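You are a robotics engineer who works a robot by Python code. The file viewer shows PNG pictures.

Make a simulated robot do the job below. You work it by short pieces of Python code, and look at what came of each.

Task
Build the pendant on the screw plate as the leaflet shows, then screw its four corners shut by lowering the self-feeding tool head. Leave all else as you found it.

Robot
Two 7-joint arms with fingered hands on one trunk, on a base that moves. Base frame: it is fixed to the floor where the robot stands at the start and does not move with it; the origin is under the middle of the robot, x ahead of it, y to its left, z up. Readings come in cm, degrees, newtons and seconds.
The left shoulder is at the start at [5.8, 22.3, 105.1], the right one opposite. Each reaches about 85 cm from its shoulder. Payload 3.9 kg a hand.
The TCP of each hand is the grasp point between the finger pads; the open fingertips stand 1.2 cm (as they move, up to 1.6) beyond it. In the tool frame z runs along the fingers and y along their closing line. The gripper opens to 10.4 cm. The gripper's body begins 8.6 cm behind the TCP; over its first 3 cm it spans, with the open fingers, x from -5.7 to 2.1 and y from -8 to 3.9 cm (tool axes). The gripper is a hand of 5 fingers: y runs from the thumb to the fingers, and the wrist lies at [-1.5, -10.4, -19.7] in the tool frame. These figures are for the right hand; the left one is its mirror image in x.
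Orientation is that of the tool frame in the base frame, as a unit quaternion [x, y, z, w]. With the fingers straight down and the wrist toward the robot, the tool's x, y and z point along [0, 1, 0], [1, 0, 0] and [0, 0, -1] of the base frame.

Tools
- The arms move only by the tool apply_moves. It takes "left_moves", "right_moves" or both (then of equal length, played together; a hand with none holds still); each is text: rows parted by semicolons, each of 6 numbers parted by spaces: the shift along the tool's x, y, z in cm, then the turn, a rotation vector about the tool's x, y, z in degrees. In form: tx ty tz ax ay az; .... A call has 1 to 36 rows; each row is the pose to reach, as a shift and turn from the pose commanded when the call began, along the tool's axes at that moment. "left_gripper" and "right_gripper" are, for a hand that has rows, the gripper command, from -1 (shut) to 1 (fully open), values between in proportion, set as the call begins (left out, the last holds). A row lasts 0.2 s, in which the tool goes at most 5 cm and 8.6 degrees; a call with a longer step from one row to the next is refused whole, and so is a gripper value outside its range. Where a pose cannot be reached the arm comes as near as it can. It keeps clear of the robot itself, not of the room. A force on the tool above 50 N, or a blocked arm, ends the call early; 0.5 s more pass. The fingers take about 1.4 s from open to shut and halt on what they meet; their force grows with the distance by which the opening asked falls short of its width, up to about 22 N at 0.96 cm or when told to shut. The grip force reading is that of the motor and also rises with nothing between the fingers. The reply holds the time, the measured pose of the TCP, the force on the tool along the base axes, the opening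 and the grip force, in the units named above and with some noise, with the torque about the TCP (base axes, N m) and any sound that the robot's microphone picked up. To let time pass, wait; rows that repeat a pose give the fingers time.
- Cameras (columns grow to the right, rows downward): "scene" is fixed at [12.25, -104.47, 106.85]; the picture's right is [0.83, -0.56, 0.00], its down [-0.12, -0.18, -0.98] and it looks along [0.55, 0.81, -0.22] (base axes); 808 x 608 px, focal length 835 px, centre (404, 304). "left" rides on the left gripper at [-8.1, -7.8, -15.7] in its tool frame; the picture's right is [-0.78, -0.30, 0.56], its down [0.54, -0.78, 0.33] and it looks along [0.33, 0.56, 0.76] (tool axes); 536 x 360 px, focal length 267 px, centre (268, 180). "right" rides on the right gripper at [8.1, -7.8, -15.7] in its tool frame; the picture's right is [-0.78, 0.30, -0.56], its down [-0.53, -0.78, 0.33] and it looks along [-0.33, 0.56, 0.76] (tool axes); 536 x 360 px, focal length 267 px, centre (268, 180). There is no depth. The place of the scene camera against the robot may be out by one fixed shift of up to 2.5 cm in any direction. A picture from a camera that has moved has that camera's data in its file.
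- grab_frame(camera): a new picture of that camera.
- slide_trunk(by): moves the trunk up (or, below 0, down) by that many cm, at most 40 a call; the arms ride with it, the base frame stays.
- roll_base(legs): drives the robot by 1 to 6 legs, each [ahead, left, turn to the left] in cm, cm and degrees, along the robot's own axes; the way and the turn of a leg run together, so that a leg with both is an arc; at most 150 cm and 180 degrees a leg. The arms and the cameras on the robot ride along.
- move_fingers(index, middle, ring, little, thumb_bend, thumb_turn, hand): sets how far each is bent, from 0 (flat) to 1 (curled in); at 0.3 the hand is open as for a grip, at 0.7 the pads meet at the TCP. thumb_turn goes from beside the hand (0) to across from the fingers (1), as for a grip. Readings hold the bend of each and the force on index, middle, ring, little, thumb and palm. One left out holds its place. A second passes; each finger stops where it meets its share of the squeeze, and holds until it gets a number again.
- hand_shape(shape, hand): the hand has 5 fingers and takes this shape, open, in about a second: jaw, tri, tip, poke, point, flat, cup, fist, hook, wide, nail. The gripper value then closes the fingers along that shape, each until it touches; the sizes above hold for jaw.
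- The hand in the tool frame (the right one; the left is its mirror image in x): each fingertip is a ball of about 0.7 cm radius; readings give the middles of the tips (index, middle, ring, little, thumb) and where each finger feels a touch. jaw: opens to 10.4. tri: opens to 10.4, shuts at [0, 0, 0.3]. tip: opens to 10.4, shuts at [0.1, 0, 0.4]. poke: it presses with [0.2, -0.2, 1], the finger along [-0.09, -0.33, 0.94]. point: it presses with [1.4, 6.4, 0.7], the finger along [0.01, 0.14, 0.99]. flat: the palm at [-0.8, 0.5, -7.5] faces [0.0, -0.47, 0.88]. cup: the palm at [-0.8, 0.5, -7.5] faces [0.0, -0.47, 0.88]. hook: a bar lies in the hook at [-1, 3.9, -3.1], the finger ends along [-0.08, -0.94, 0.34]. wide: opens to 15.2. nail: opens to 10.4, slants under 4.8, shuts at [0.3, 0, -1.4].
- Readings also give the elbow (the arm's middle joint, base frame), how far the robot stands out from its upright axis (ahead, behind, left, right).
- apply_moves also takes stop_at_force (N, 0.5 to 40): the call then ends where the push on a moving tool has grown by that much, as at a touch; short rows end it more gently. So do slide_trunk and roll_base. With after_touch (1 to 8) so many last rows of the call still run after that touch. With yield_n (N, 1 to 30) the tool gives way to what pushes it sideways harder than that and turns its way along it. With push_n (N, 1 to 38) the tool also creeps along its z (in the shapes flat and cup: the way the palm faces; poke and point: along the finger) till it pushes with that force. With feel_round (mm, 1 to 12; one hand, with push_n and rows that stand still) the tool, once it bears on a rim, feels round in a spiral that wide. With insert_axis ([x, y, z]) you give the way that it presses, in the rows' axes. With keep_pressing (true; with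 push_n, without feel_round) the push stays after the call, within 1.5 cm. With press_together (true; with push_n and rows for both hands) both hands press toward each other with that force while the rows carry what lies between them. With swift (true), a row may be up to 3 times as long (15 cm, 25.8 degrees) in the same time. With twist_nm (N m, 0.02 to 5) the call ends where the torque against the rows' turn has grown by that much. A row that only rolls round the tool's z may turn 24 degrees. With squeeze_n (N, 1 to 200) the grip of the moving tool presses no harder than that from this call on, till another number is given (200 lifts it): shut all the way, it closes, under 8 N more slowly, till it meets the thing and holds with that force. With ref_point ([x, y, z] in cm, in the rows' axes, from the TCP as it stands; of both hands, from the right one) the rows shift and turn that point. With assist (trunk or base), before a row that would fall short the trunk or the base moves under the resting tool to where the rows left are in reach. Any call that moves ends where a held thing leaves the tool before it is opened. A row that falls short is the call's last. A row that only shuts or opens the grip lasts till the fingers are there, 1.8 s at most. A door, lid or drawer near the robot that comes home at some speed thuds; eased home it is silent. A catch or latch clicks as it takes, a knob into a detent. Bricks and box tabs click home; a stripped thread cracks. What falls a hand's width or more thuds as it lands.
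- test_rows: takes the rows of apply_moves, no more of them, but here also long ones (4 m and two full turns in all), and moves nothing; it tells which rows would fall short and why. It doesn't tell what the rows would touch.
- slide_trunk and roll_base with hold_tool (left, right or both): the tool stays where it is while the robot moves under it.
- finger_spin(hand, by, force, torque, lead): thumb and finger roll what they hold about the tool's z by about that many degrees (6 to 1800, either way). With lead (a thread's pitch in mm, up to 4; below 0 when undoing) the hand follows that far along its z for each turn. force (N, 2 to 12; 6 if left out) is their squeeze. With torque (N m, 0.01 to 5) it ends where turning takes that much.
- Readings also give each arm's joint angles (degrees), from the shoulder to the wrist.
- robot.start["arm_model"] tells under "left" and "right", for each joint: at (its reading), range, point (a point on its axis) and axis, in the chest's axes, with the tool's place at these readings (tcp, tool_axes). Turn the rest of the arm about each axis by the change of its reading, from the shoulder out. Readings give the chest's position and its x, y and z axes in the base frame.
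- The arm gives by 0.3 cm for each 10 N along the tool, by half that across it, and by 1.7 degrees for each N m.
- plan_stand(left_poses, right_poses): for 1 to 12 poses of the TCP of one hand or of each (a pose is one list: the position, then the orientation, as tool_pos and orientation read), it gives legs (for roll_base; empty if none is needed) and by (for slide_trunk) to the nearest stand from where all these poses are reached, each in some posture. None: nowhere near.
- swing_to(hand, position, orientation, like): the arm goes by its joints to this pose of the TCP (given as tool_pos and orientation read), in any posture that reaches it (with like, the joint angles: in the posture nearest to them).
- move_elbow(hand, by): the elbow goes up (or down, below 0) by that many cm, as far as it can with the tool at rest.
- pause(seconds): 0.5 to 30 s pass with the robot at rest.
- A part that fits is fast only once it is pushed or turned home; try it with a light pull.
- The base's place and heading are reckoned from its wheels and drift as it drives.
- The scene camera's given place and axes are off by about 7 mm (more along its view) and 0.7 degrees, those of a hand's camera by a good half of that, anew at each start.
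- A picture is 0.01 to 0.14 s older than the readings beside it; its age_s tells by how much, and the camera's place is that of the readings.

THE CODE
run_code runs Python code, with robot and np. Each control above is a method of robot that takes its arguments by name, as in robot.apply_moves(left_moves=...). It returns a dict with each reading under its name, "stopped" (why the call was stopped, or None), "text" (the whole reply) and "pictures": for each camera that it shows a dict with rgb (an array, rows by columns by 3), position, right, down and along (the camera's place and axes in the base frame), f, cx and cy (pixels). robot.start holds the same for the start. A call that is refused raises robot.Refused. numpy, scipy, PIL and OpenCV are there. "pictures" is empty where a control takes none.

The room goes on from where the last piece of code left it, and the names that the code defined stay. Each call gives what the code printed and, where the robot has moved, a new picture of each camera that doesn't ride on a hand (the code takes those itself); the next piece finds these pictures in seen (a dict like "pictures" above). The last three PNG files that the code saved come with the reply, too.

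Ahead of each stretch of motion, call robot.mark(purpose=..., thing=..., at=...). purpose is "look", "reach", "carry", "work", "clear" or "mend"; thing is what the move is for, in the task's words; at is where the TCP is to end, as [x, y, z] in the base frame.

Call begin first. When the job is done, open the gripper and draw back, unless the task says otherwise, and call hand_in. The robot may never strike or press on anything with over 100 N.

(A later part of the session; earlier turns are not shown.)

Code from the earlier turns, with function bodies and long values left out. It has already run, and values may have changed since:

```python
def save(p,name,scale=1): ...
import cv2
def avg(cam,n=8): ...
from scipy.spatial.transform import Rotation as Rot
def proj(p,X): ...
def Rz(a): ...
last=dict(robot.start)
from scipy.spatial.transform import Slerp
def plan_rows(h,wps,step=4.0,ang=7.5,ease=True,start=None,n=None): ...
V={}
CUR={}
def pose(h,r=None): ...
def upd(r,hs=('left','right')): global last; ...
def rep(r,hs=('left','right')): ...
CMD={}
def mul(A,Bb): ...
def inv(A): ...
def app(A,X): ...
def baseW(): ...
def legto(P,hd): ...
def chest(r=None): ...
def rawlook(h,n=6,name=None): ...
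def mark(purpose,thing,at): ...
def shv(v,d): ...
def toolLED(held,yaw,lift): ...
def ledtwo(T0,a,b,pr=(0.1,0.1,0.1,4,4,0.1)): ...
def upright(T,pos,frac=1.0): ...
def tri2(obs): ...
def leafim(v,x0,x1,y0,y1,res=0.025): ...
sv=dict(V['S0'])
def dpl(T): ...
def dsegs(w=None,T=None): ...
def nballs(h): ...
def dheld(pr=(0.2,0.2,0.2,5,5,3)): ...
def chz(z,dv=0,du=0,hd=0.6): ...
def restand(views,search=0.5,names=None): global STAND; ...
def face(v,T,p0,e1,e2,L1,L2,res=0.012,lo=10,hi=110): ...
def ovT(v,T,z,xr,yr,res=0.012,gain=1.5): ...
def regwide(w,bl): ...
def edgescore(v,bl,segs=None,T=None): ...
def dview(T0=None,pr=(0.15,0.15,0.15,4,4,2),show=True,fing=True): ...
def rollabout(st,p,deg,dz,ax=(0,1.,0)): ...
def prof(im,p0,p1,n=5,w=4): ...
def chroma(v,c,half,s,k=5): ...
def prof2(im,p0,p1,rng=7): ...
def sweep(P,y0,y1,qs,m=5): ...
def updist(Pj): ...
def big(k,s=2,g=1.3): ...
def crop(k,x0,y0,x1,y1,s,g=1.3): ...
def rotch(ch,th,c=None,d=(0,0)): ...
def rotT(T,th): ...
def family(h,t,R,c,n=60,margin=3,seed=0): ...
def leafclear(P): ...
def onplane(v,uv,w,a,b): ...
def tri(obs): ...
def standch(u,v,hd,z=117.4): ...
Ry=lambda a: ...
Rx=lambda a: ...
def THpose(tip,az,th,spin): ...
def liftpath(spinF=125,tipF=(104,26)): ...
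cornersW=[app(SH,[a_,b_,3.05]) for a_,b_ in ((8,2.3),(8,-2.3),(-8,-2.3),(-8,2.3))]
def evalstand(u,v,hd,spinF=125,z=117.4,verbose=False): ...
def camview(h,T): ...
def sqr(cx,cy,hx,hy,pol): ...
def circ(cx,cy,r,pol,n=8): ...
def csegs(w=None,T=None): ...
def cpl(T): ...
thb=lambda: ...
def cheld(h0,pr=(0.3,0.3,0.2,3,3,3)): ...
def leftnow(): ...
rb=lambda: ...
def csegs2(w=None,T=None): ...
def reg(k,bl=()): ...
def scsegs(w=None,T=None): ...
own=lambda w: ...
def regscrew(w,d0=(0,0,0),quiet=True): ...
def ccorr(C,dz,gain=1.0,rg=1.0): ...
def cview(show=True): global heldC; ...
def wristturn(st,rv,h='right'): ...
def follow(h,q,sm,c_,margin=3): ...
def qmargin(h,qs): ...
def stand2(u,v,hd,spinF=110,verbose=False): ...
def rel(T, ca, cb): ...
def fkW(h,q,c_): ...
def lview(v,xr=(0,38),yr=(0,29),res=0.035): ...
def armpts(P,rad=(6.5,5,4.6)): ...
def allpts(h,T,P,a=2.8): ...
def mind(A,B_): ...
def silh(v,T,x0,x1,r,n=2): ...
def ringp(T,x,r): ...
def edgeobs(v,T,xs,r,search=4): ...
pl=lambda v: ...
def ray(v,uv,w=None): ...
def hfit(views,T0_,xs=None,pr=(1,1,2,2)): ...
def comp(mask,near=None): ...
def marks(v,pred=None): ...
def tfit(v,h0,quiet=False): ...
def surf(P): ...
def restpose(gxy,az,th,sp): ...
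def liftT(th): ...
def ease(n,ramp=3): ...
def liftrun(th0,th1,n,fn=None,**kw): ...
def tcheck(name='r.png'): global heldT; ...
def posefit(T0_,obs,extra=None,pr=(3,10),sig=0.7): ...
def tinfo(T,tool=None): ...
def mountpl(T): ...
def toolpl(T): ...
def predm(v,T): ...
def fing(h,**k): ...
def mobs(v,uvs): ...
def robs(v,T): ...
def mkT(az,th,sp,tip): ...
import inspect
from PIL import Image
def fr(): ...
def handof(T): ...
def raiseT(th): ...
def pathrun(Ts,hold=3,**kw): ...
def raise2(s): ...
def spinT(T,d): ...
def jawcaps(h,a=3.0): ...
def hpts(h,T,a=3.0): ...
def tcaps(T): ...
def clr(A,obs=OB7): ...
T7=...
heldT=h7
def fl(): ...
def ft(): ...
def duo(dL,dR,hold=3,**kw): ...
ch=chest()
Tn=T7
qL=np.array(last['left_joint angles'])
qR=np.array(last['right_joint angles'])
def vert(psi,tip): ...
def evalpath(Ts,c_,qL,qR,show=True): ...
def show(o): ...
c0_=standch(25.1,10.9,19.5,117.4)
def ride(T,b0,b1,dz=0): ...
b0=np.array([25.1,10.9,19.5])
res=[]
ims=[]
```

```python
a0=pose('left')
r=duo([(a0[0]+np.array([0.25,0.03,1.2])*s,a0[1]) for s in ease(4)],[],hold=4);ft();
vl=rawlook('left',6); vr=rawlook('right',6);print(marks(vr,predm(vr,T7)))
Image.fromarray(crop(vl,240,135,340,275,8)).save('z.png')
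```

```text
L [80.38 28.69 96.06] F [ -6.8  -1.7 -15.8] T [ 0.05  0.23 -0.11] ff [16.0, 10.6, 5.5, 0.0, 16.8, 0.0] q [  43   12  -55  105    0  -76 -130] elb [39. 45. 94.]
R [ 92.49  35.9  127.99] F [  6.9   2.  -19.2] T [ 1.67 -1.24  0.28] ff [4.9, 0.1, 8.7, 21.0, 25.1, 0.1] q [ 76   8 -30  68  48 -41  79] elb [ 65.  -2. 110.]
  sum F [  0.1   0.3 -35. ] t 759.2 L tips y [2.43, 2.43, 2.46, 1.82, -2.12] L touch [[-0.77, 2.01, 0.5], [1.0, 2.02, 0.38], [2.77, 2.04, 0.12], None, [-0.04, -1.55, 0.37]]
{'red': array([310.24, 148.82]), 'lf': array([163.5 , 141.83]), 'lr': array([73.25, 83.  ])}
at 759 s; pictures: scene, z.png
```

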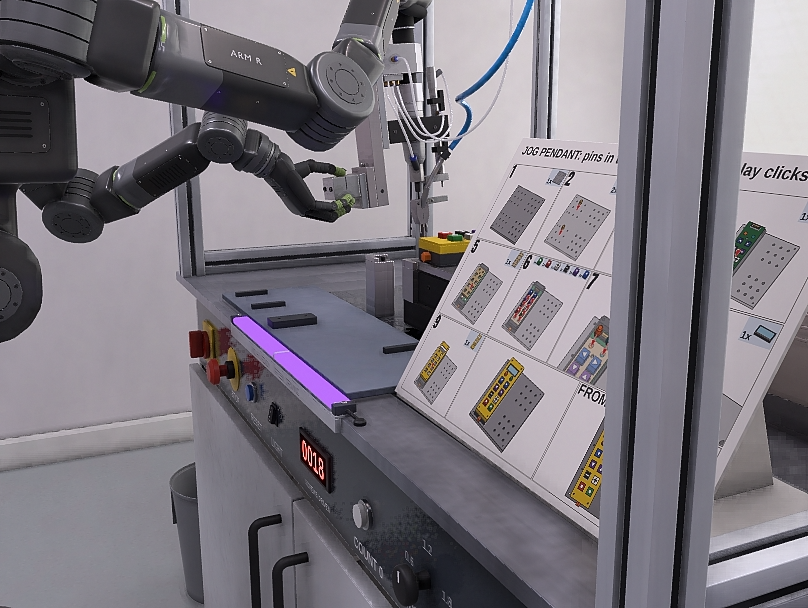

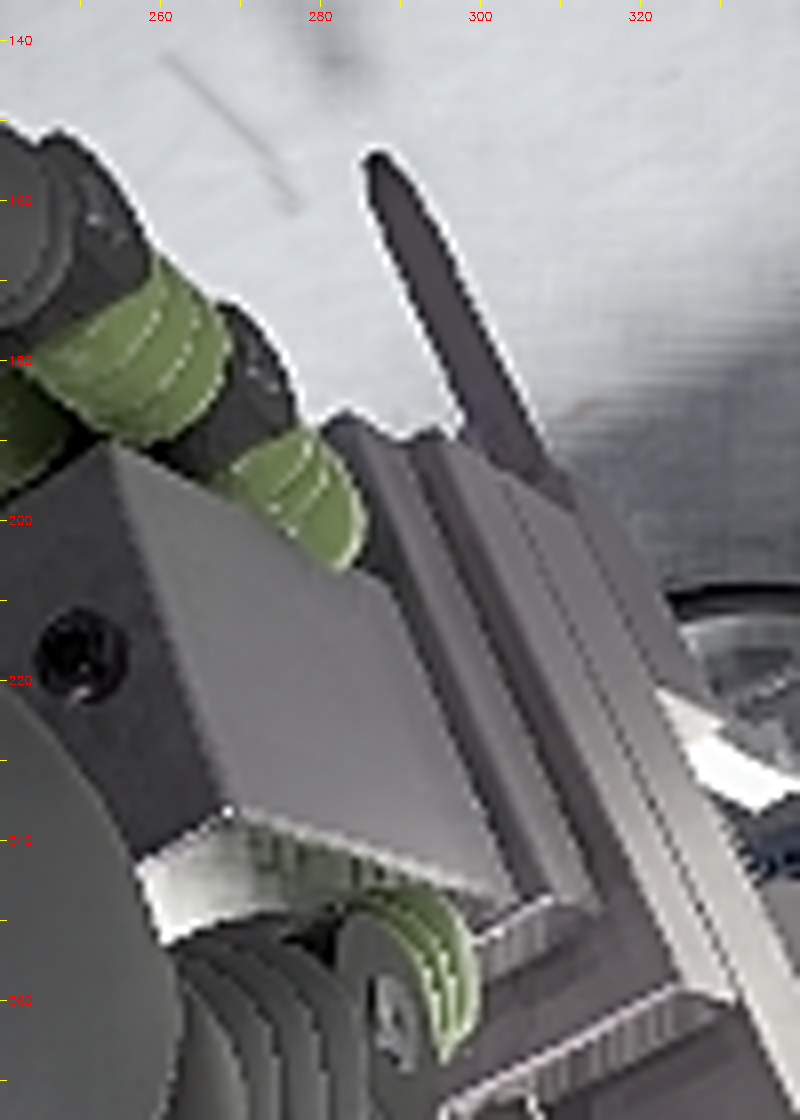

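```python
r=fing('right',index=1,middle=1,ring=1,little=0.95,thumb_bend=0.95)
r=upd(robot.pause(seconds=0.8));ft();fr()
vl=rawlook('left',6); vr=rawlook('right',6);print(marks(vr,predm(vr,T7)))
```

```text
right t=760.6 [ 92.48  35.9  127.93] ypr [ 2.68  4.16 85.29] F [  6.42   2.26 -20.  ] T [ 1.52 -1.12  0.3 ] w 2.18 g 26.8 ff [3.4, 0.1, 3.8, 24.1, 22.4, 0.0] q [75.8, 7.7, -29.7, 67.7, 48.3, -41.4, 78.5] elb [ 65.45  -1.76 109.57]
  >> right_mean force [6.71, 0.76, -19.58]
  >> right_touch [[0.35, -1.25, -3.34], None, [-2.64, 0.33, -3.41], [-5.14, 1.54, -5.1], [0.15, -2.21, -6.52]]
[[0.39, -1.53, -2.91], [-1.01, -1.58, -3.09], [-2.37, -1.98, -3.05], [-4.0, -0.58, -2.2], [-1.65, -2.0, -0.03]] [0.87, 0.87, 0.85, 0.78, 0.45, 1.0]
L [80.39 28.73 96.1 ] F [ -6.5  -1.5 -15.1] T [ 0.07  0.21 -0.08] ff [16.3, 10.6, 5.3, 0.0, 17.5, 0.1] q [  43   12  -54  105    0  -76 -130] elb [39. 45. 93.]
R [ 92.49  35.89 127.93] F [  6.5   1.5 -19.8] T [ 1.53 -1.18  0.36] ff [3.4, 0.0, 3.9, 24.2, 22.6, 0.0] q [ 76   8 -30  68  48 -41  78] elb [ 65.  -2. 110.]
  sum F [ -0.1   0.1 -34.9] t 761.4 L tips y [2.41, 2.42, 2.39, 1.82, -2.12] L touch [[-0.71, 1.95, 0.34], [1.01, 1.9, 0.39], [2.73, 2.03, -0.04], None, [-0.02, -1.56, 0.27]]
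t 761.4 bend [0.87, 0.87, 0.85, 0.78, 0.45, 1.0] ff [3.4, 0.0, 3.9, 24.2, 22.6, 0.0] F [6.4, 0.9, -20.7] T [1.32, -1.41, 0.36]
 touch [[0.38, -1.32, -3.41], None, [-2.66, 0.31, -3.35], [-5.1, 1.49, -5.09], [0.18, -2.16, -6.59]] 
 tips [[0.39, -1.53, -2.91], [-1.01, -1.58, -3.09], [-2.37, -1.98, -3.05], [-4.0, -0.58, -2.2], [-1.65, -2.0, -0.03]]
{'red': array([312.87, 145.03]), 'lf': array([168.5 , 135.17]), 'lr': array([79.5, 75.5])}
at 761 s; pictures: scene
```

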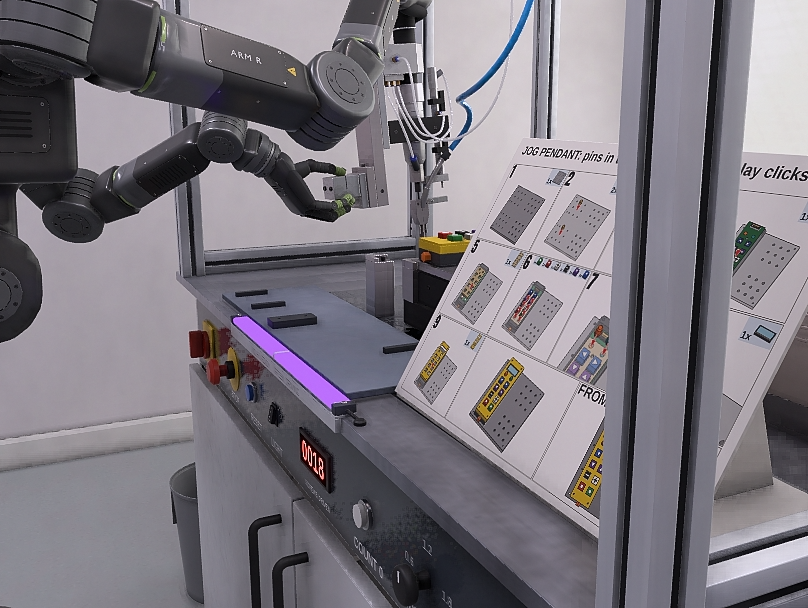

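```python
r=fing('right',index=1,middle=1,ring=1)
ft();fr()
```

```text
right t=762.7 [ 92.49  35.89 127.9 ] ypr [ 2.59  4.41 84.96] F [  6.4    1.75 -20.8 ] T [ 1.47 -1.24  0.4 ] w 2.5 g 36.0 ff [6.5, 0.0, 11.6, 28.0, 26.6, 0.0] q [75.8, 7.8, -29.7, 67.6, 48.5, -41.4, 78.2] elb [ 65.45  -1.76 109.57]
  >> right_mean force [6.79, 0.13, -20.05]
  >> right_touch [[0.46, -1.12, -3.53], None, [-2.19, -1.75, -3.13], [-5.12, 1.49, -5.22], [0.11, -2.2, -6.32]]
[[0.44, -1.58, -3.1], [-1.01, -1.58, -3.09], [-2.44, -1.93, -3.22], [-4.09, -0.51, -2.28], [-1.86, -2.09, 0.06]] [0.87, 0.87, 0.86, 0.77, 0.42, 1.0]
L [80.39 28.74 96.1 ] F [ -6.6  -1.1 -15.1] T [ 0.12  0.3  -0.05] ff [16.4, 10.9, 4.6, 0.0, 17.4, 0.0] q [  43   12  -54  105    0  -76 -130] elb [39. 45. 93.]
R [ 92.49  35.89 127.9 ] F [  6.7   1.2 -20. ] T [ 1.47 -1.24  0.4 ] ff [6.5, 0.0, 11.6, 28.0, 26.6, 0.0] q [ 76   8 -30  68  48 -41  78] elb [ 65.  -2. 110.]
  sum F [  0.1   0.1 -35.1] t 762.7 L tips y [2.41, 2.42, 2.56, 1.82, -2.04] L touch [[-0.71, 2.03, 0.4], [1.13, 1.96, 0.43], [2.73, 1.95, 0.02], None, [-0.09, -1.51, 0.16]]
t 762.7 bend [0.87, 0.87, 0.86, 0.77, 0.42, 1.0] ff [6.5, 0.0, 11.6, 28.0, 26.6, 0.0] F [6.6, 0.7, -20.8] T [1.25, -1.46, 0.4]
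 touch [[0.46, -1.12, -3.53], None, [-2.19, -1.75, -3.13], [-5.12, 1.49, -5.22], [0.11, -2.2, -6.32]] 
 tips [[0.44, -1.58, -3.1], [-1.01, -1.58, -3.09], [-2.44, -1.93, -3.22], [-4.09, -0.51, -2.28], [-1.86, -2.09, 0.06]]
at 763 s; pictures: scene
```

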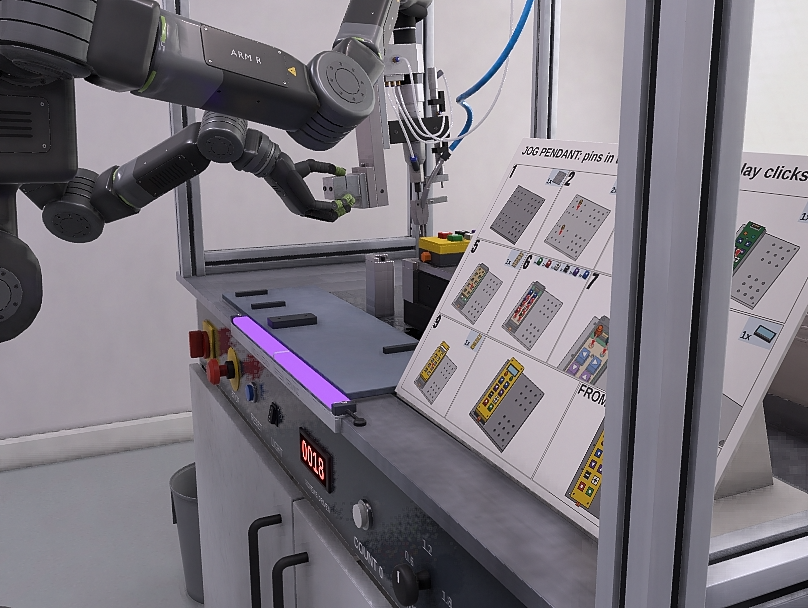

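```python
vl=rawlook('left',8); vr=rawlook('right',6,'r.png')
Image.fromarray(crop(vl,240,135,340,275,8)).save('z.png')
sv['rgb']=avg('scene',8)['rgb']
Image.fromarray(crop(sv,310,30,480,250,4)).save('z2.png')
```

```text
at 763 s; pictures: r.png, z.png, z2.png
```

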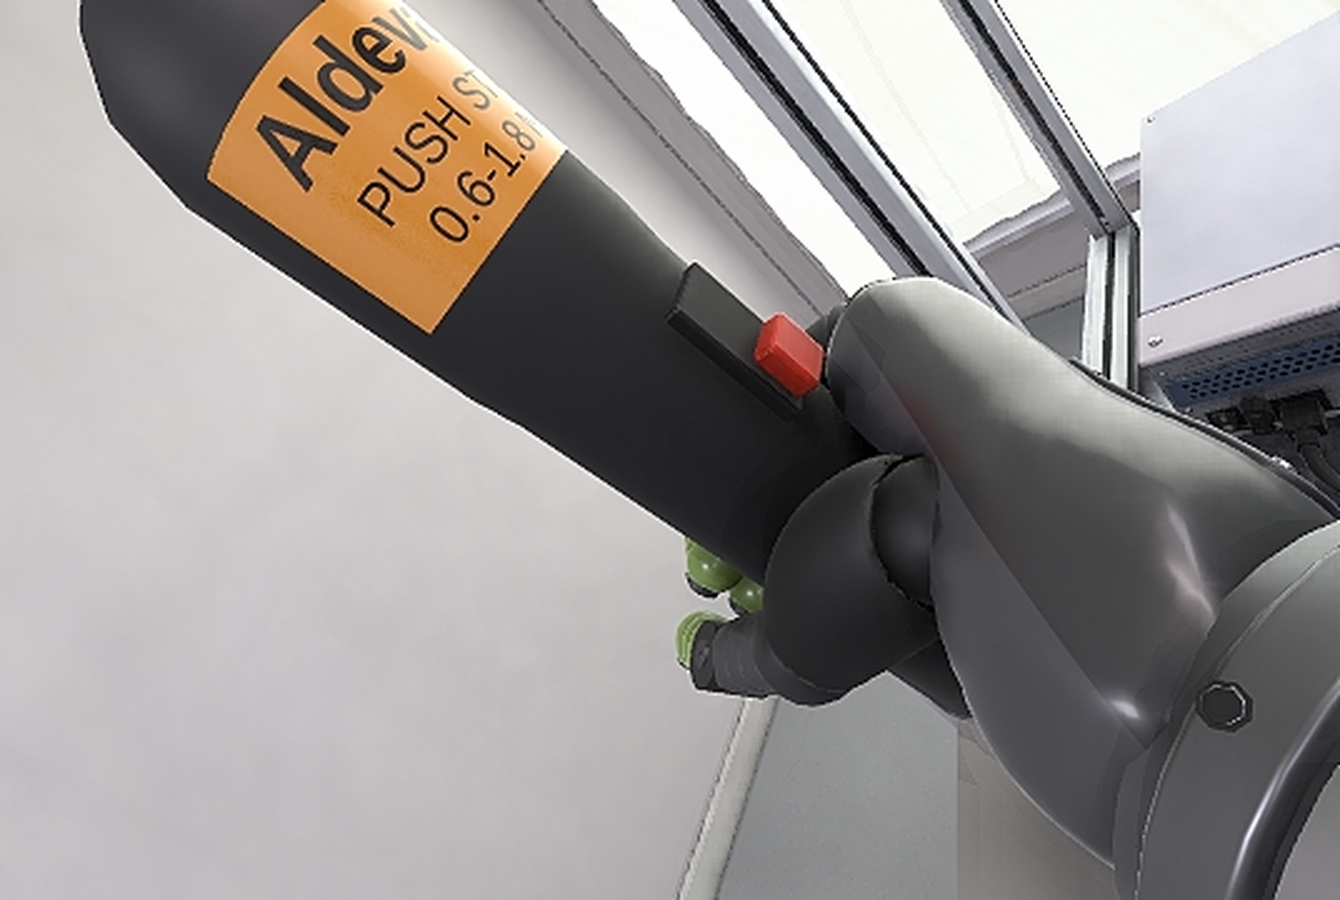

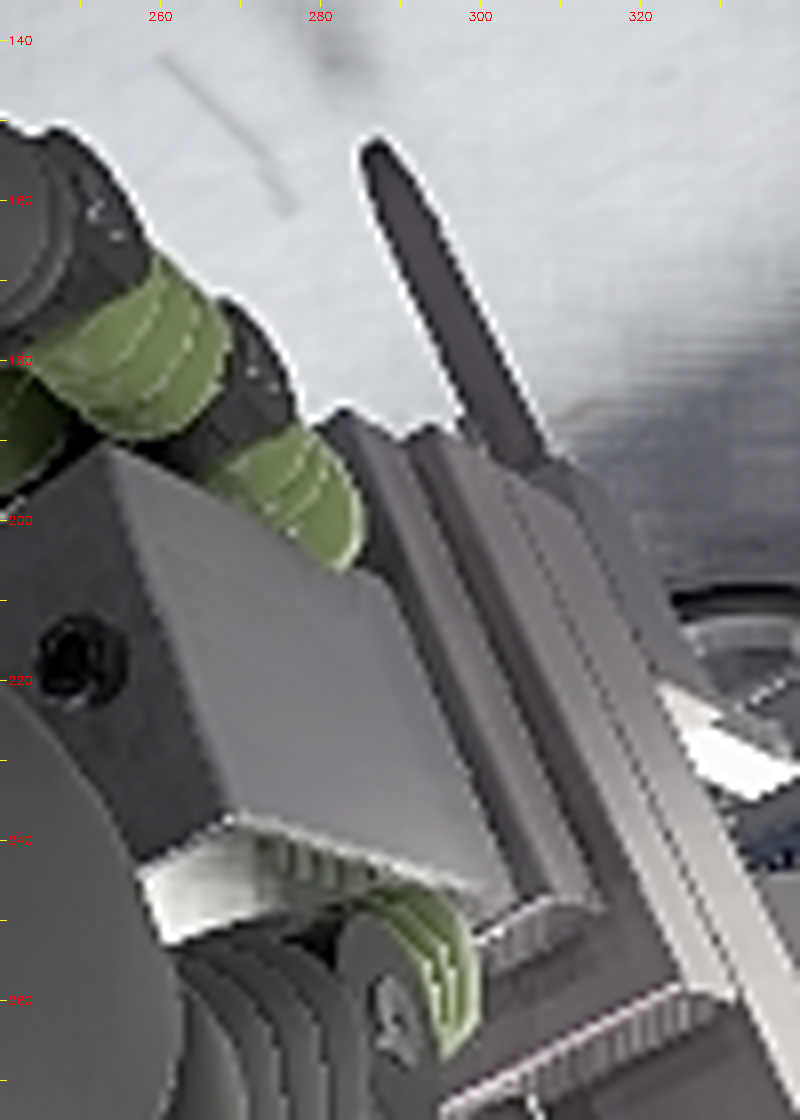

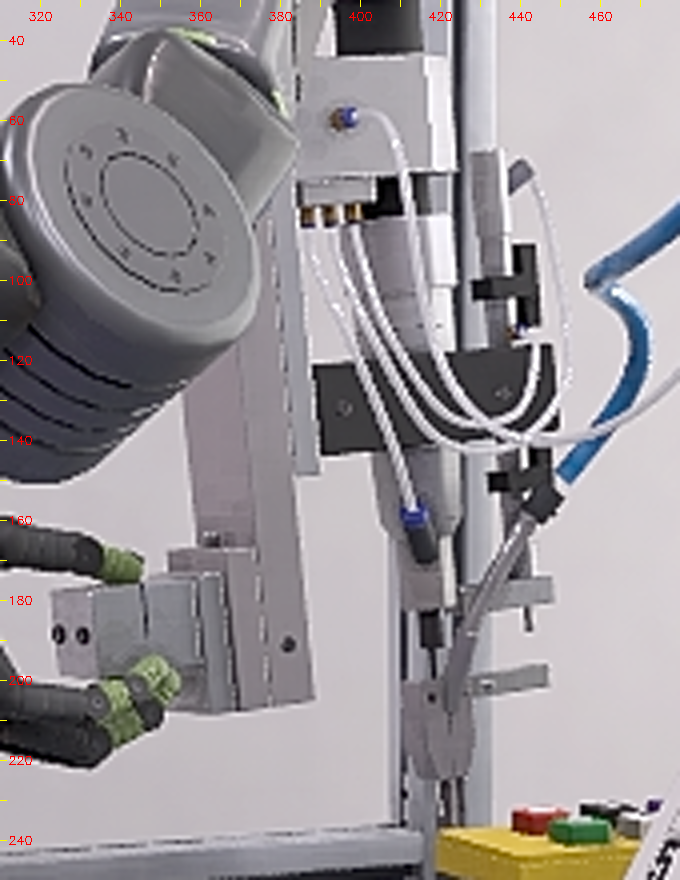

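```python
TIP=np.array([-0.4,0,0])
LX=[TIP,[-15.3,-17.5,-1.85],[-15.3,-12.7,-1.85],[-18.85,-17.5,-1.85],[-18.85,-12.7,-1.85]]
def lobs(v,uvs): return [(v,np.array(x,float),np.array(u,float)) for x,u in zip(LX,uvs) if u is not None]
luv=[(286.8,153.0),(253.5,190.9),(288.1,207.9),(269,237.1),(303.5,247.1)]
so=[(sv,np.array([-18.85,-17.5,-1.85]),np.array([322.5,177.5])),(sv,np.array([-18.85,-17.5,1.85]),np.array([333,176.8])),(sv,np.array([-15.3,-17.5,-1.85]),np.array([324.8,199]))]
Tp=mul(CUR['right'],heldT)
T8=posefit(Tp,robs(vr,Tp)+lobs(vl,luv)+so)
heldT=tinfo(T8);print('axis',T8[1][:,0],'tip',app(T8,TIP))
def psiof(T): return np.degrees(np.arctan2(T[1][1,2],T[1][0,2]))
print('psi',psiof(T8))
```

```text
res [-0.1 -2.2 -3.  -1.6  1.5  0.7  1.4  2.2 -1.1 -1.5  0.1  0.2 -1.5 -1.7  1.   0.7 -1.3  2.1 -1.8  3.5 -0.7  1.8]
az,th,spin [-23.8  84.4  59.6] tip [96.62 28.71 80.06] corner z [93.71 93.9 ] [77.72 29.11 93.71] grip x -48.45 axis in tool [-0.11 -0.5  -5.37] rot [-4.1  2.2  1.2]
axis [ 0.09 -0.04 -1.  ] tip [96.58 28.73 80.46]
psi -83.51666792183117
at 763 s; pictures: none, as the robot has not moved
```

```python
def rigid(T0,T1,n,extraR=None,extraL=None,via=None):
    """hand paths that carry the tool head from T0 to T1 (tip on a straight line)"""
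    a0,b0=pose('left'),pose('right');sl=Slerp([0,1],Rot.from_matrix([T0[1],T1[1]]));A_=[];B_=[]
    for s in (ease(n) if np.isscalar(n) else n):
        s=min(s,1);T=(T0[0]*(1-s)+T1[0]*s+(via(s) if via else 0),sl(s).as_matrix());D=mul(T,inv(T0));a=mul(D,a0);b=mul(D,b0)
        if extraR is not None:
            g=app(T,[-46.4,0,0]);Q=Rot.from_rotvec(np.array(extraR[3:])*s,degrees=True).as_matrix();b=(g+Q@(b[0]-g)+np.array(extraR[:3])*s,Q@b[1])
        if extraL is not None: a=(a[0]+np.array(extraL)*s,a[1])
        A_.append(a);B_.append(b)
    return A_,B_
T9=vert(-90,[92.5,28.3,86.6])
A_,B_=rigid(T8,T9,10,extraR=[0,0,0,0.7,-2,0])
mark('carry','tool head',B_[-1][0]+[0,0,10])
r=duo(A_,B_,hold=3);o=ft()
ok=abs(o['left'][0][2]+15)<6 and not r['stopped']
if ok:
    r=upd(robot.slide_trunk(by=10));print(r['stopped'],r['trunk travel left (down, up)']);rep(r)
vl=rawlook('left',8,'l.png'); vr=rawlook('right',6);print(marks(vr,predm(vr,mul(CUR['right'],heldT))))
```

```text
L [ 77.66  29.43 104.38] F [ -5.1   0.5 -16.4] T [ 0.13  0.34 -0.08] ff [15.9, 10.8, 5.2, 0.1, 15.7, 0.0] q [  52   14  -48  115   17  -91 -140] elb [42. 47. 97.]
R [ 93.35  33.87 135.08] F [  5.4   0.  -18.6] T [ 1.02 -0.86  0.28] ff [6.6, 0.0, 9.6, 21.2, 18.9, 0.0] q [ 83   7 -28  67  39 -49  92] elb [ 66.  -2. 114.]
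  sum F [  0.3   0.5 -34.9] t 766.1 L tips y [2.54, 2.62, 2.61, 1.82, -1.91] L touch [[-0.7, 2.14, 0.35], [1.1, 2.07, 0.45], [2.57, 2.05, 0.16], None, [0.01, -1.49, 0.19]]
None [-38.9, 0.3]
left t=768.2 [ 77.75  29.55 114.23] ypr [139.53 -89.51 -40.58] F [ -5.26  -0.04 -15.5 ] T [ 0.12  0.32 -0.02] w 3.0 g 21.7 ff [16.0, 11.0, 4.3, 0.0, 15.7, 0.0] q [67.3, 23.7, -68.3, 112.4, 28.3, -81.3, -121.4] elb [ 41.99  52.5  116.24]
right t=768.2 [ 93.45  33.92 144.83] ypr [-4.25  0.28 87.61] F [  5.2    0.44 -19.7 ] T [ 1.13 -0.94  0.27] w 2.51 g 28.8 ff [6.4, 0.0, 9.5, 21.7, 19.1, 0.0] q [78.0, -4.6, -7.7, 63.4, 29.5, -53.8, 76.1] elb [ 63.25   3.69 122.44]
  >> left_touch [[-0.65, 2.15, 0.37], [1.1, 2.22, 0.35], [2.76, 2.18, 0.12], None, [0.02, -1.41, 0.22]]
  >> right_touch [[0.43, -1.05, -3.47], None, [-2.22, -1.77, -3.26], [-5.05, 1.56, -5.17], [-0.28, -2.19, -6.05]]
{'lf': array([177.5, 125.3]), 'lr': array([93.5, 63.5])}
at 768 s; pictures: scene, l.png
```

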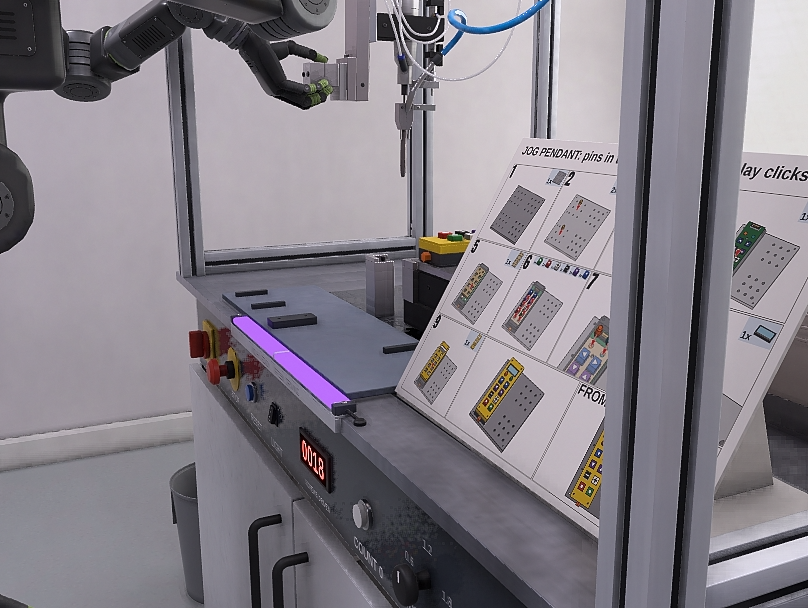

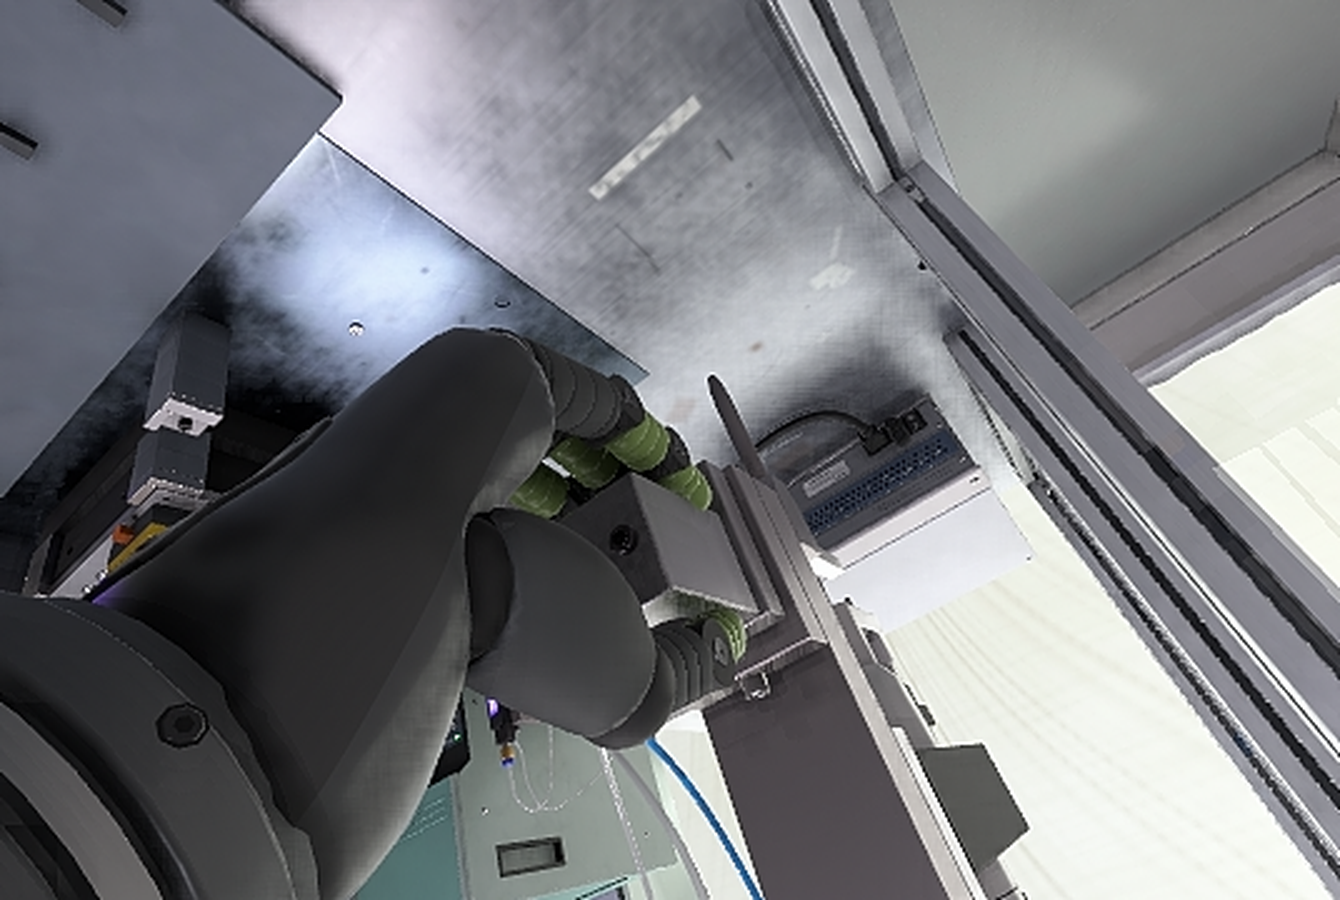

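```python
save(vr,'r.png',2.5)
sv['rgb']=avg('scene',8)['rgb']
Image.fromarray(crop(sv,290,0,470,190,6)).save('z2.png')
Image.fromarray(crop(vl,240,135,340,275,8)).save('z.png')
ch=chest();print(ch[0],baseW())
qL=np.array(last['left_joint angles']);qR=np.array(last['right_joint angles'])
tL,RL,PL=fkW('left',qL,ch);tR,RR,PR=fkW('right',qR,ch)
b0=np.r_[baseW()[0],baseW()[1]];b1=np.array([20.5,-6,4.5])
for s in (0,.1,.25,.5,1):
    b=b0+(b1-b0)*s;c=ride(ch,b0,b);_,_,P=fkW('left',qL,c);print(s,clr(armpts(P))['upr'],np.round(P[3]),np.round(ride(mul(CUR['right'],heldT),b0,b)[0],1))
print(legto(b1[:2],b1[2]))
```

```text
[ 23.51   9.99 127.13] (array([25.09, 10.93]), 19.5)
0 0.4 [ 43.  53. 116.] [93.8 28.3 96.5]
0.1 1.0 [ 44.  50. 116.] [93.8 24.8 96.5]
0.25 2.0 [ 45.  47. 116.] [93.6 19.6 96.5]
0.5 3.0 [ 46.  41. 116.] [93.2 10.8 96.5]
1 8.4 [ 49.  30. 116.] [91.4 -7.  96.5]
[-8.04, -15.65, -15.0]
at 768 s; pictures: r.png, z2.png, z.png
```

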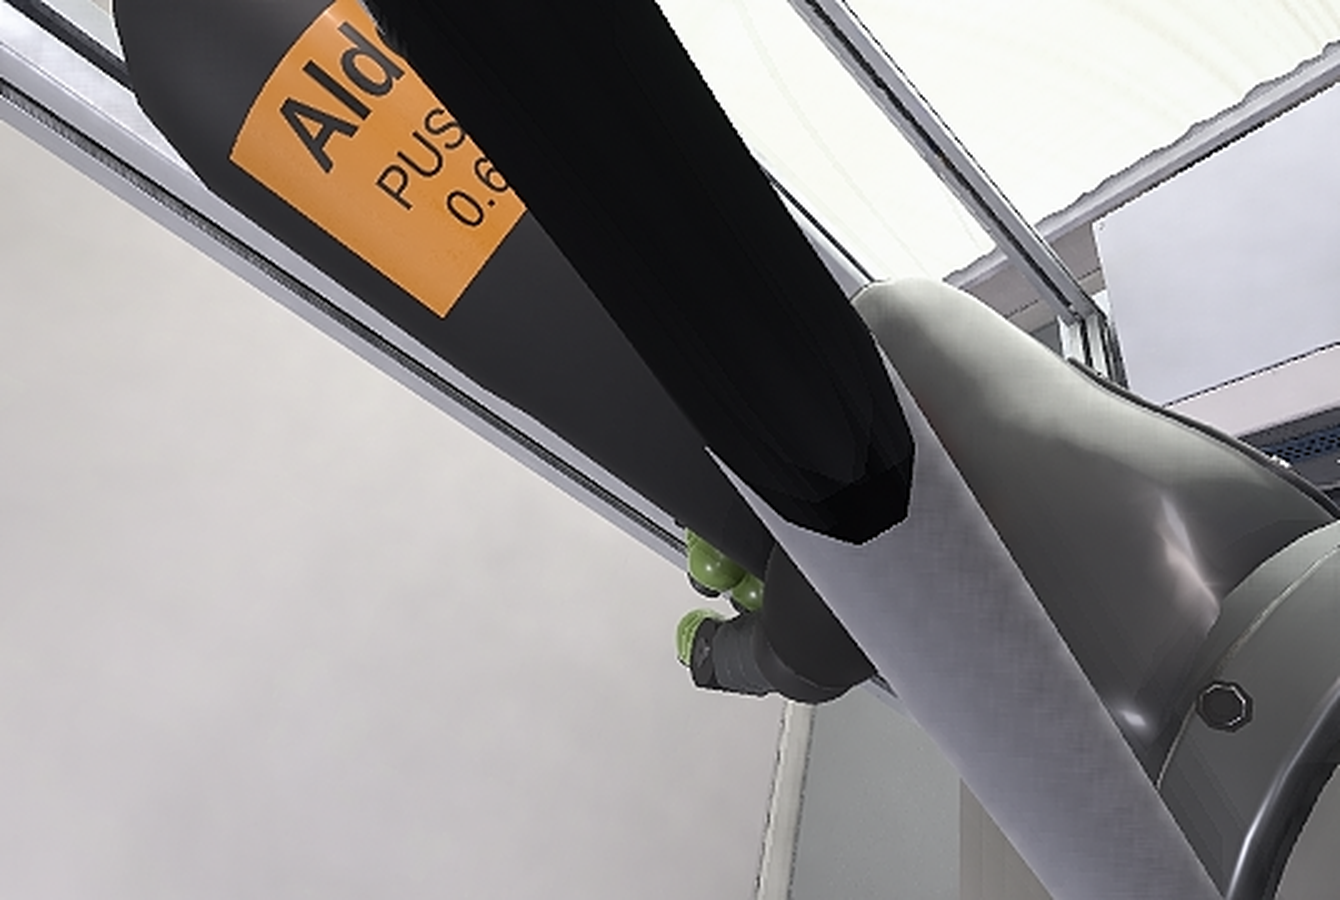

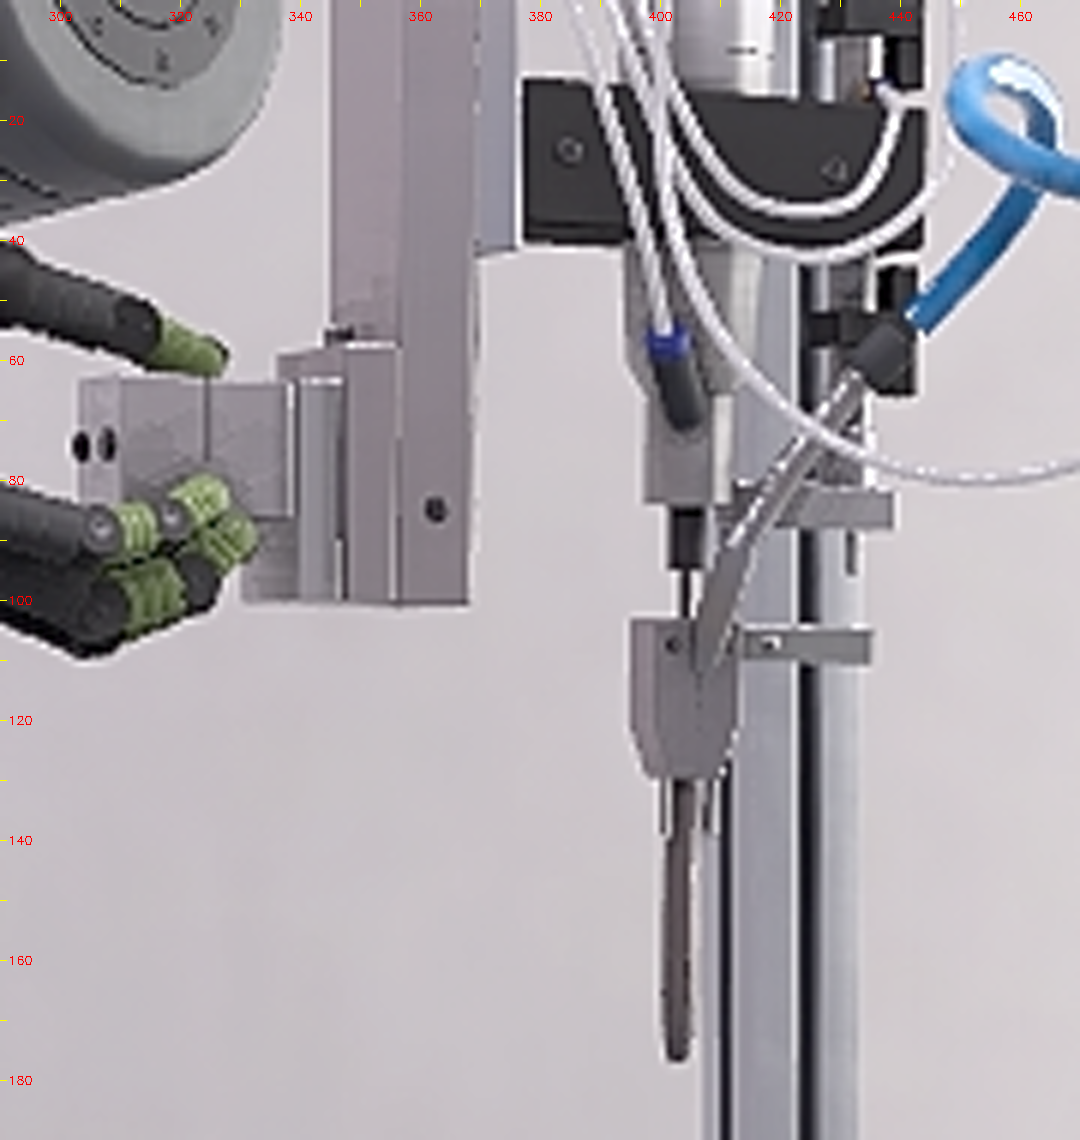

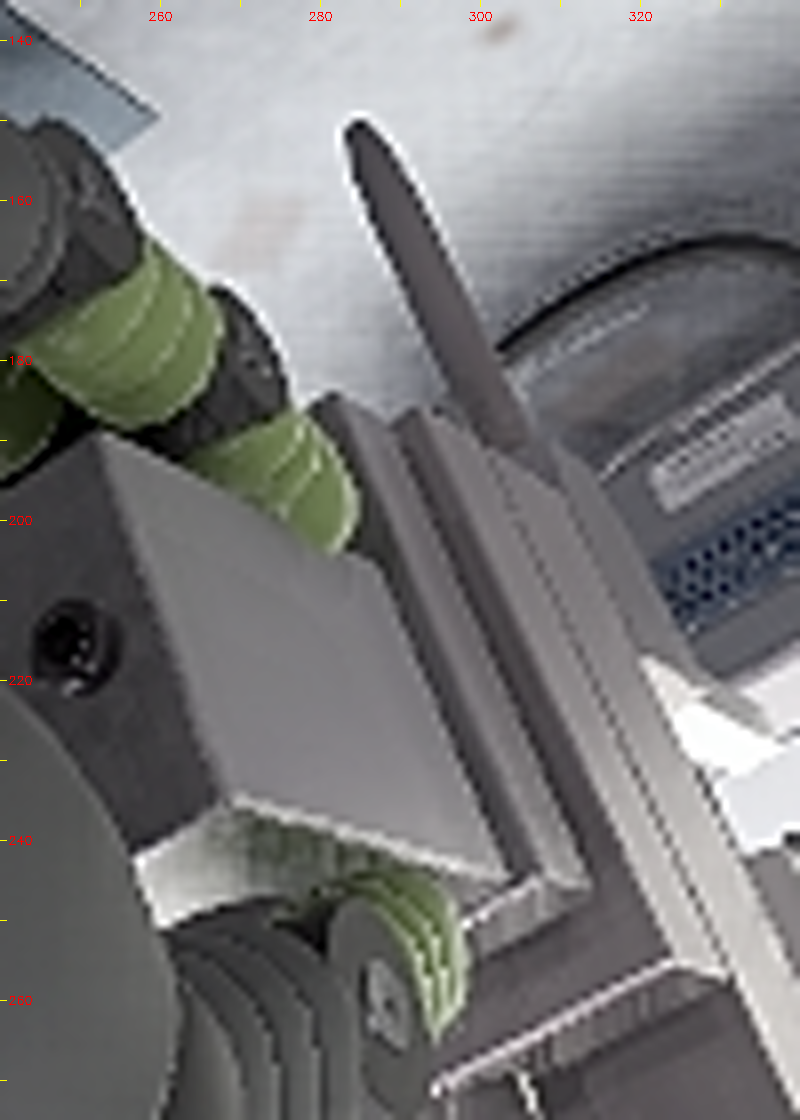

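```python
luv=[(284.7,150.5),(252.8,189),(287.1,205.3),(268.6,234.5),(303.7,244.8)]
SX=[TIP,[-18.85,-17.5,-1.85],[-18.85,-17.5,1.85],[-18.85,-12.7,1.85],[-15.3,-12.7,1.85]]
suv=[(402.8,176.7),(303.3,63.5),(310.2,62.8),(338.3,63.8),(338.3,86.2)]
so=[(sv,np.array(x,float),np.array(u)) for x,u in zip(SX,suv)]
Tp=mul(CUR['right'],heldT)
T9=posefit(Tp,robs(vr,Tp)+lobs(vl,luv)+so)
heldT=tinfo(T9);print('axis',T9[1][:,0],'tip',app(T9,TIP),'psi',psiof(T9))
X=tri([(vl,np.array(luv[0])),(sv,np.array(suv[0]))]);print('tri',X)
for xx in (-7.5,-12.5,-30): print(xx,proj(sv,app(T9,[xx,0,0])))
print('near corners in scene',[np.round(proj(sv,np.array(c)),1) for c in cornersW])
V['Lup']=vl;Sup=dict(sv)
```

```text
res [-4.1 -0.1  2.7 -1.1  1.9  2.3 -0.4 -0.5  0.4  1.1 -0.7 -0.4 -0.2  0.4  1.4  2.5 -2.5  2.  -1.5  1.1 -0.9  1.1 -0.5  1.9]
az,th,spin [-176.5   89.2  -86.6] tip [92.1  28.35 96.43] corner z [111.98 111.98] [ 74.82  30.18 111.98] grip x -48.54 axis in tool [-0.09 -0.42 -5.42] rot [-4.4  2.2 -0.9]
axis [-0.01 -0.   -1.  ] tip [92.11 28.35 96.83] psi -89.91365780971583
tri (array([91.76, 28.37, 96.95]), array([ 0.5,  1.1, -0.9,  1.1]))
-7.5 [404.04 136.54]
-12.5 [404.21 106.51]
-30 [404.83  -2.3 ]
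near corners in scene [array([530.2, 229.7]), array([549.7, 233.9]), array([442.9, 242.4]), array([426.2, 237.7])]
at 768 s; pictures: none, as the robot has not moved
```

```python
hL=mul(inv(CUR['left']),T9);hR=heldT
b1=np.array([18.5,-7,5.0]);leg=legto(b1[:2],b1[2]);print(leg)
mark('carry','tool head',ride(CUR['right'],b0,b1)[0])
r=upd(robot.roll_base(legs=[leg]));CMD.clear();rep(r);print(baseW())
vl=rawlook('left',8,'l.png'); vr=rawlook('right',6);print(marks(vr,predm(vr,mul(CUR['right'],heldT))))
```

```text
[-10.28, -16.17, -14.5]
left t=770.6 [ 73.35  -2.62 113.58] ypr [160.07 -88.44  -5.33] F [ -9.49   1.7  -27.9 ] T [ 0.27  0.44 -0.18] w 3.41 g 21.9 ff [20.1, 26.4, 4.7, 0.1, 12.8, 0.0] q [67.0, 23.9, -68.5, 112.4, 29.1, -81.6, -121.5] elb [ 44.57  28.61 116.37]
right t=770.6 [ 89.99  -2.69 145.55] ypr [-18.24   1.09  87.43] F [ 9.31 -1.83 -7.9 ] T [ 0.6  -1.1   0.49] w 2.51 g 42.2 ff [14.7, 0.0, 11.1, 24.0, 27.5, 6.5] q [79.0, -4.3, -7.6, 62.6, 30.5, -53.9, 75.0] elb [ 53.34 -23.7  122.88]
  >> left_touch [[-0.67, 2.8, 0.53], [1.33, 2.94, 0.86], [2.8, 2.7, 0.12], None, [-0.06, -0.87, 0.05]]
  >> right_touch [[0.99, 1.97, -5.52], None, [-2.41, -1.66, -3.5], [-4.91, 1.44, -5.37], [-0.01, -2.19, -6.3]]
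  >> heard click
(array([18.55, -7.2 ]), 5.199999999999999)
{'red': array([335.79, 153.89]), 'blue': array([519.06, 120.83]), 'lf': array([228.5, 157.3]), 'lr': array([161.75, 104.  ])}
at 772 s; pictures: scene, l.png
```

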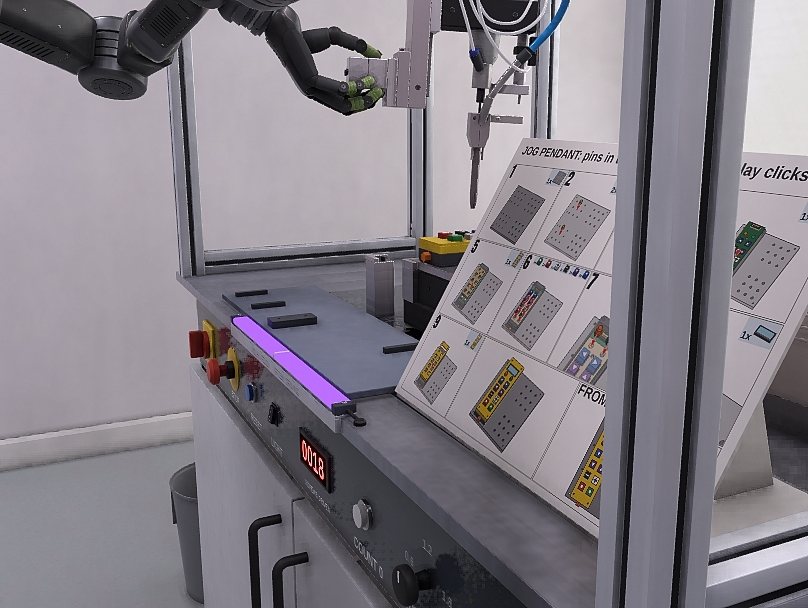

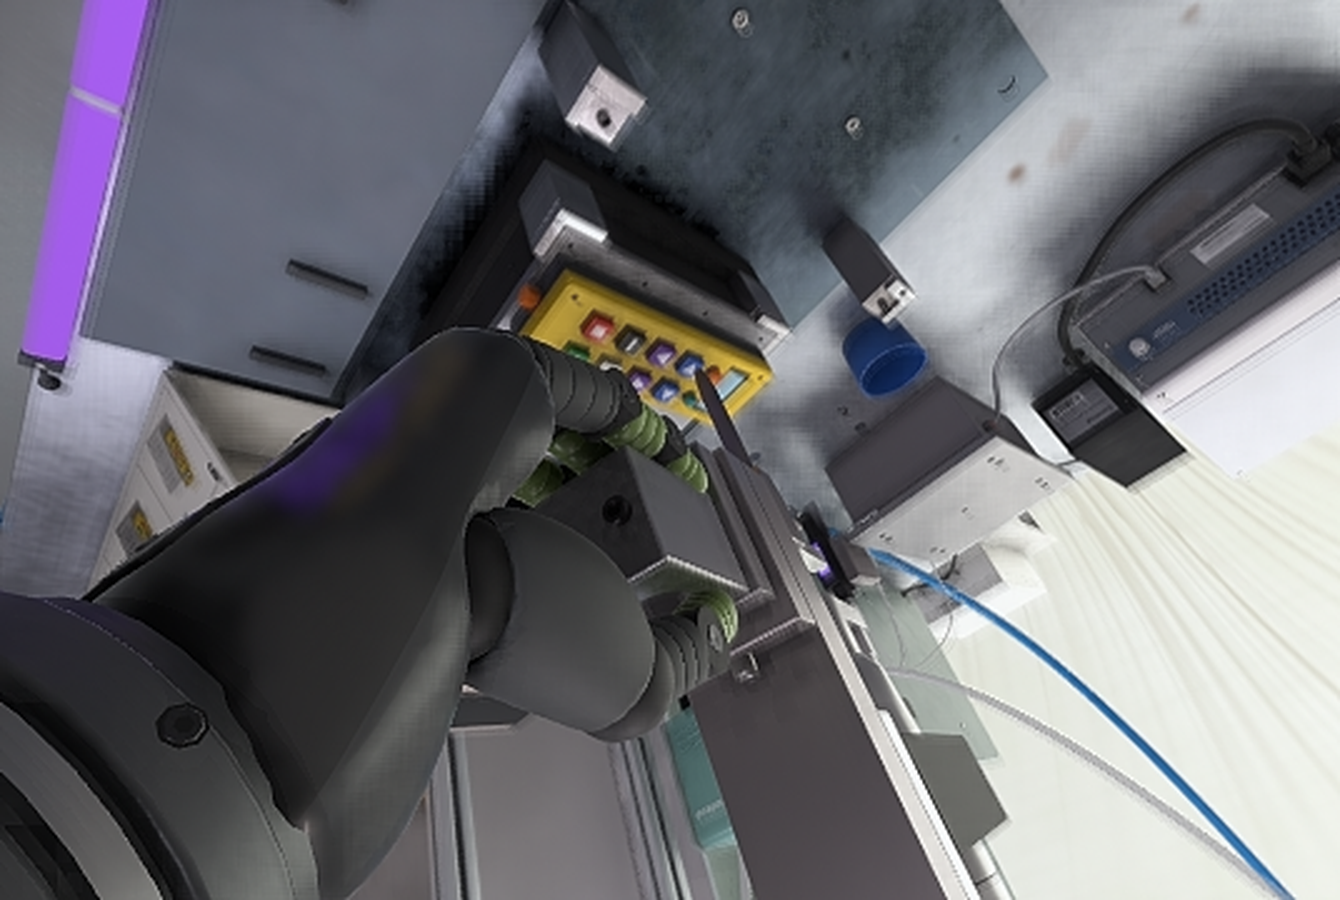

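```python
vr=rawlook('right',8,'r.png');fr();print(last['text'])
prev=[k for k in V if k.startswith('R')][-6:];print(prev)
Image.fromarray(np.hstack([crop(V[prev[-4]],250,90,370,200,7,g=1.8),crop(vr,250,90,370,200,7,g=1.8)])).save('z.png')
```

```text
t 770.6 bend [0.87, 0.88, 0.86, 0.78, 0.42, 1.0] ff [14.7, 0.0, 11.1, 24.0, 27.5, 6.5] F [8.9, -3.3, -7.9] T [0.42, -1.18, 0.49]
 touch [[0.99, 1.97, -5.52], None, [-2.41, -1.66, -3.5], [-4.91, 1.44, -5.37], [-0.01, -2.19, -6.3]] 
 tips [[0.44, -1.51, -3.21], [-0.91, -1.61, -3.25], [-2.4, -1.93, -3.46], [-3.7, -0.71, -2.38], [-1.78, -2.01, 0.02]]
time: 770.6
left_tool_pos: [71.75, -13.84, 113.58]
left_orientation: [-0.392, 0.6, -0.583, 0.383]
left_contact_force: [-9.1, 3.2, -27.9]
left_ft_torque: [0.34, 0.39, -0.18]
left_grip_width: 3.41
left_grasp_force: 21.9
left_shape: jaw
left_bend: [0.51, 0.51, 0.51, 0.64, 0.6, 1.0]
left_finger forces: [20.1, 26.4, 4.7, 0.1, 12.8, 0.0]
left_fingertips: [[-0.68, 3.23, 0.45], [1.15, 3.13, 0.48], [2.78, 3.3, 0.04], [4.32, 1.82, -1.17], [-0.15, -1.29, 0.01]]
left_touch: [[-0.67, 2.8, 0.53], [1.33, 2.94, 0.86], [2.8, 2.7, 0.12], -, [-0.06, -0.87, 0.05]]
left_joint angles: [67.0, 23.9, -68.5, 112.4, 29.1, -81.6, -121.5]
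left_elbow: [48.57, 21.12, 116.37]
right_tool_pos: [88.18, -16.5, 145.55]
right_orientation: [0.613, 0.382, 0.593, -0.354]
right_contact_force: [8.9, -3.3, -7.9]
right_ft_torque: [0.42, -1.18, 0.49]
right_grip_width: 2.51
right_grasp_force: 42.2
right_shape: fingers
right_bend: [0.87, 0.88, 0.86, 0.78, 0.42, 1.0]
right_finger forces: [14.7, 0.0, 11.1, 24.0, 27.5, 6.5]
right_fingertips: [[0.44, -1.51, -3.21], [-0.91, -1.61, -3.25], [-2.4, -1.93, -3.46], [-3.7, -0.71, -2.38], [-1.78, -2.01, 0.02]]
right_touch: [[0.99, 1.97, -5.52], -, [-2.41, -1.66, -3.5], [-4.91, 1.44, -5.37], [-0.01, -2.19, -6.3]]
right_joint angles: [79.0, -4.3, -7.6, 62.6, 30.5, -53.9, 75.0]
right_elbow: [48.87, -31.92, 122.88]
trunk travel left (down, up): [-38.6, 0.6]
robot x, y, heading: [17.16, -10.07, -4.0]
stands out: [74.1, 30.2, 40.7, 28.2]
chest position: [14.56, -10.18, 127.11]
chest axes: [[0.9973, -0.0735, -0.007], [0.0735, 0.9973, 0.0007], [0.0069, -0.0012, 1.0]]
heard: click
['R472', 'R474', 'R476', 'R478', 'R480', 'R481']
at 773 s; pictures: r.png, z.png
```

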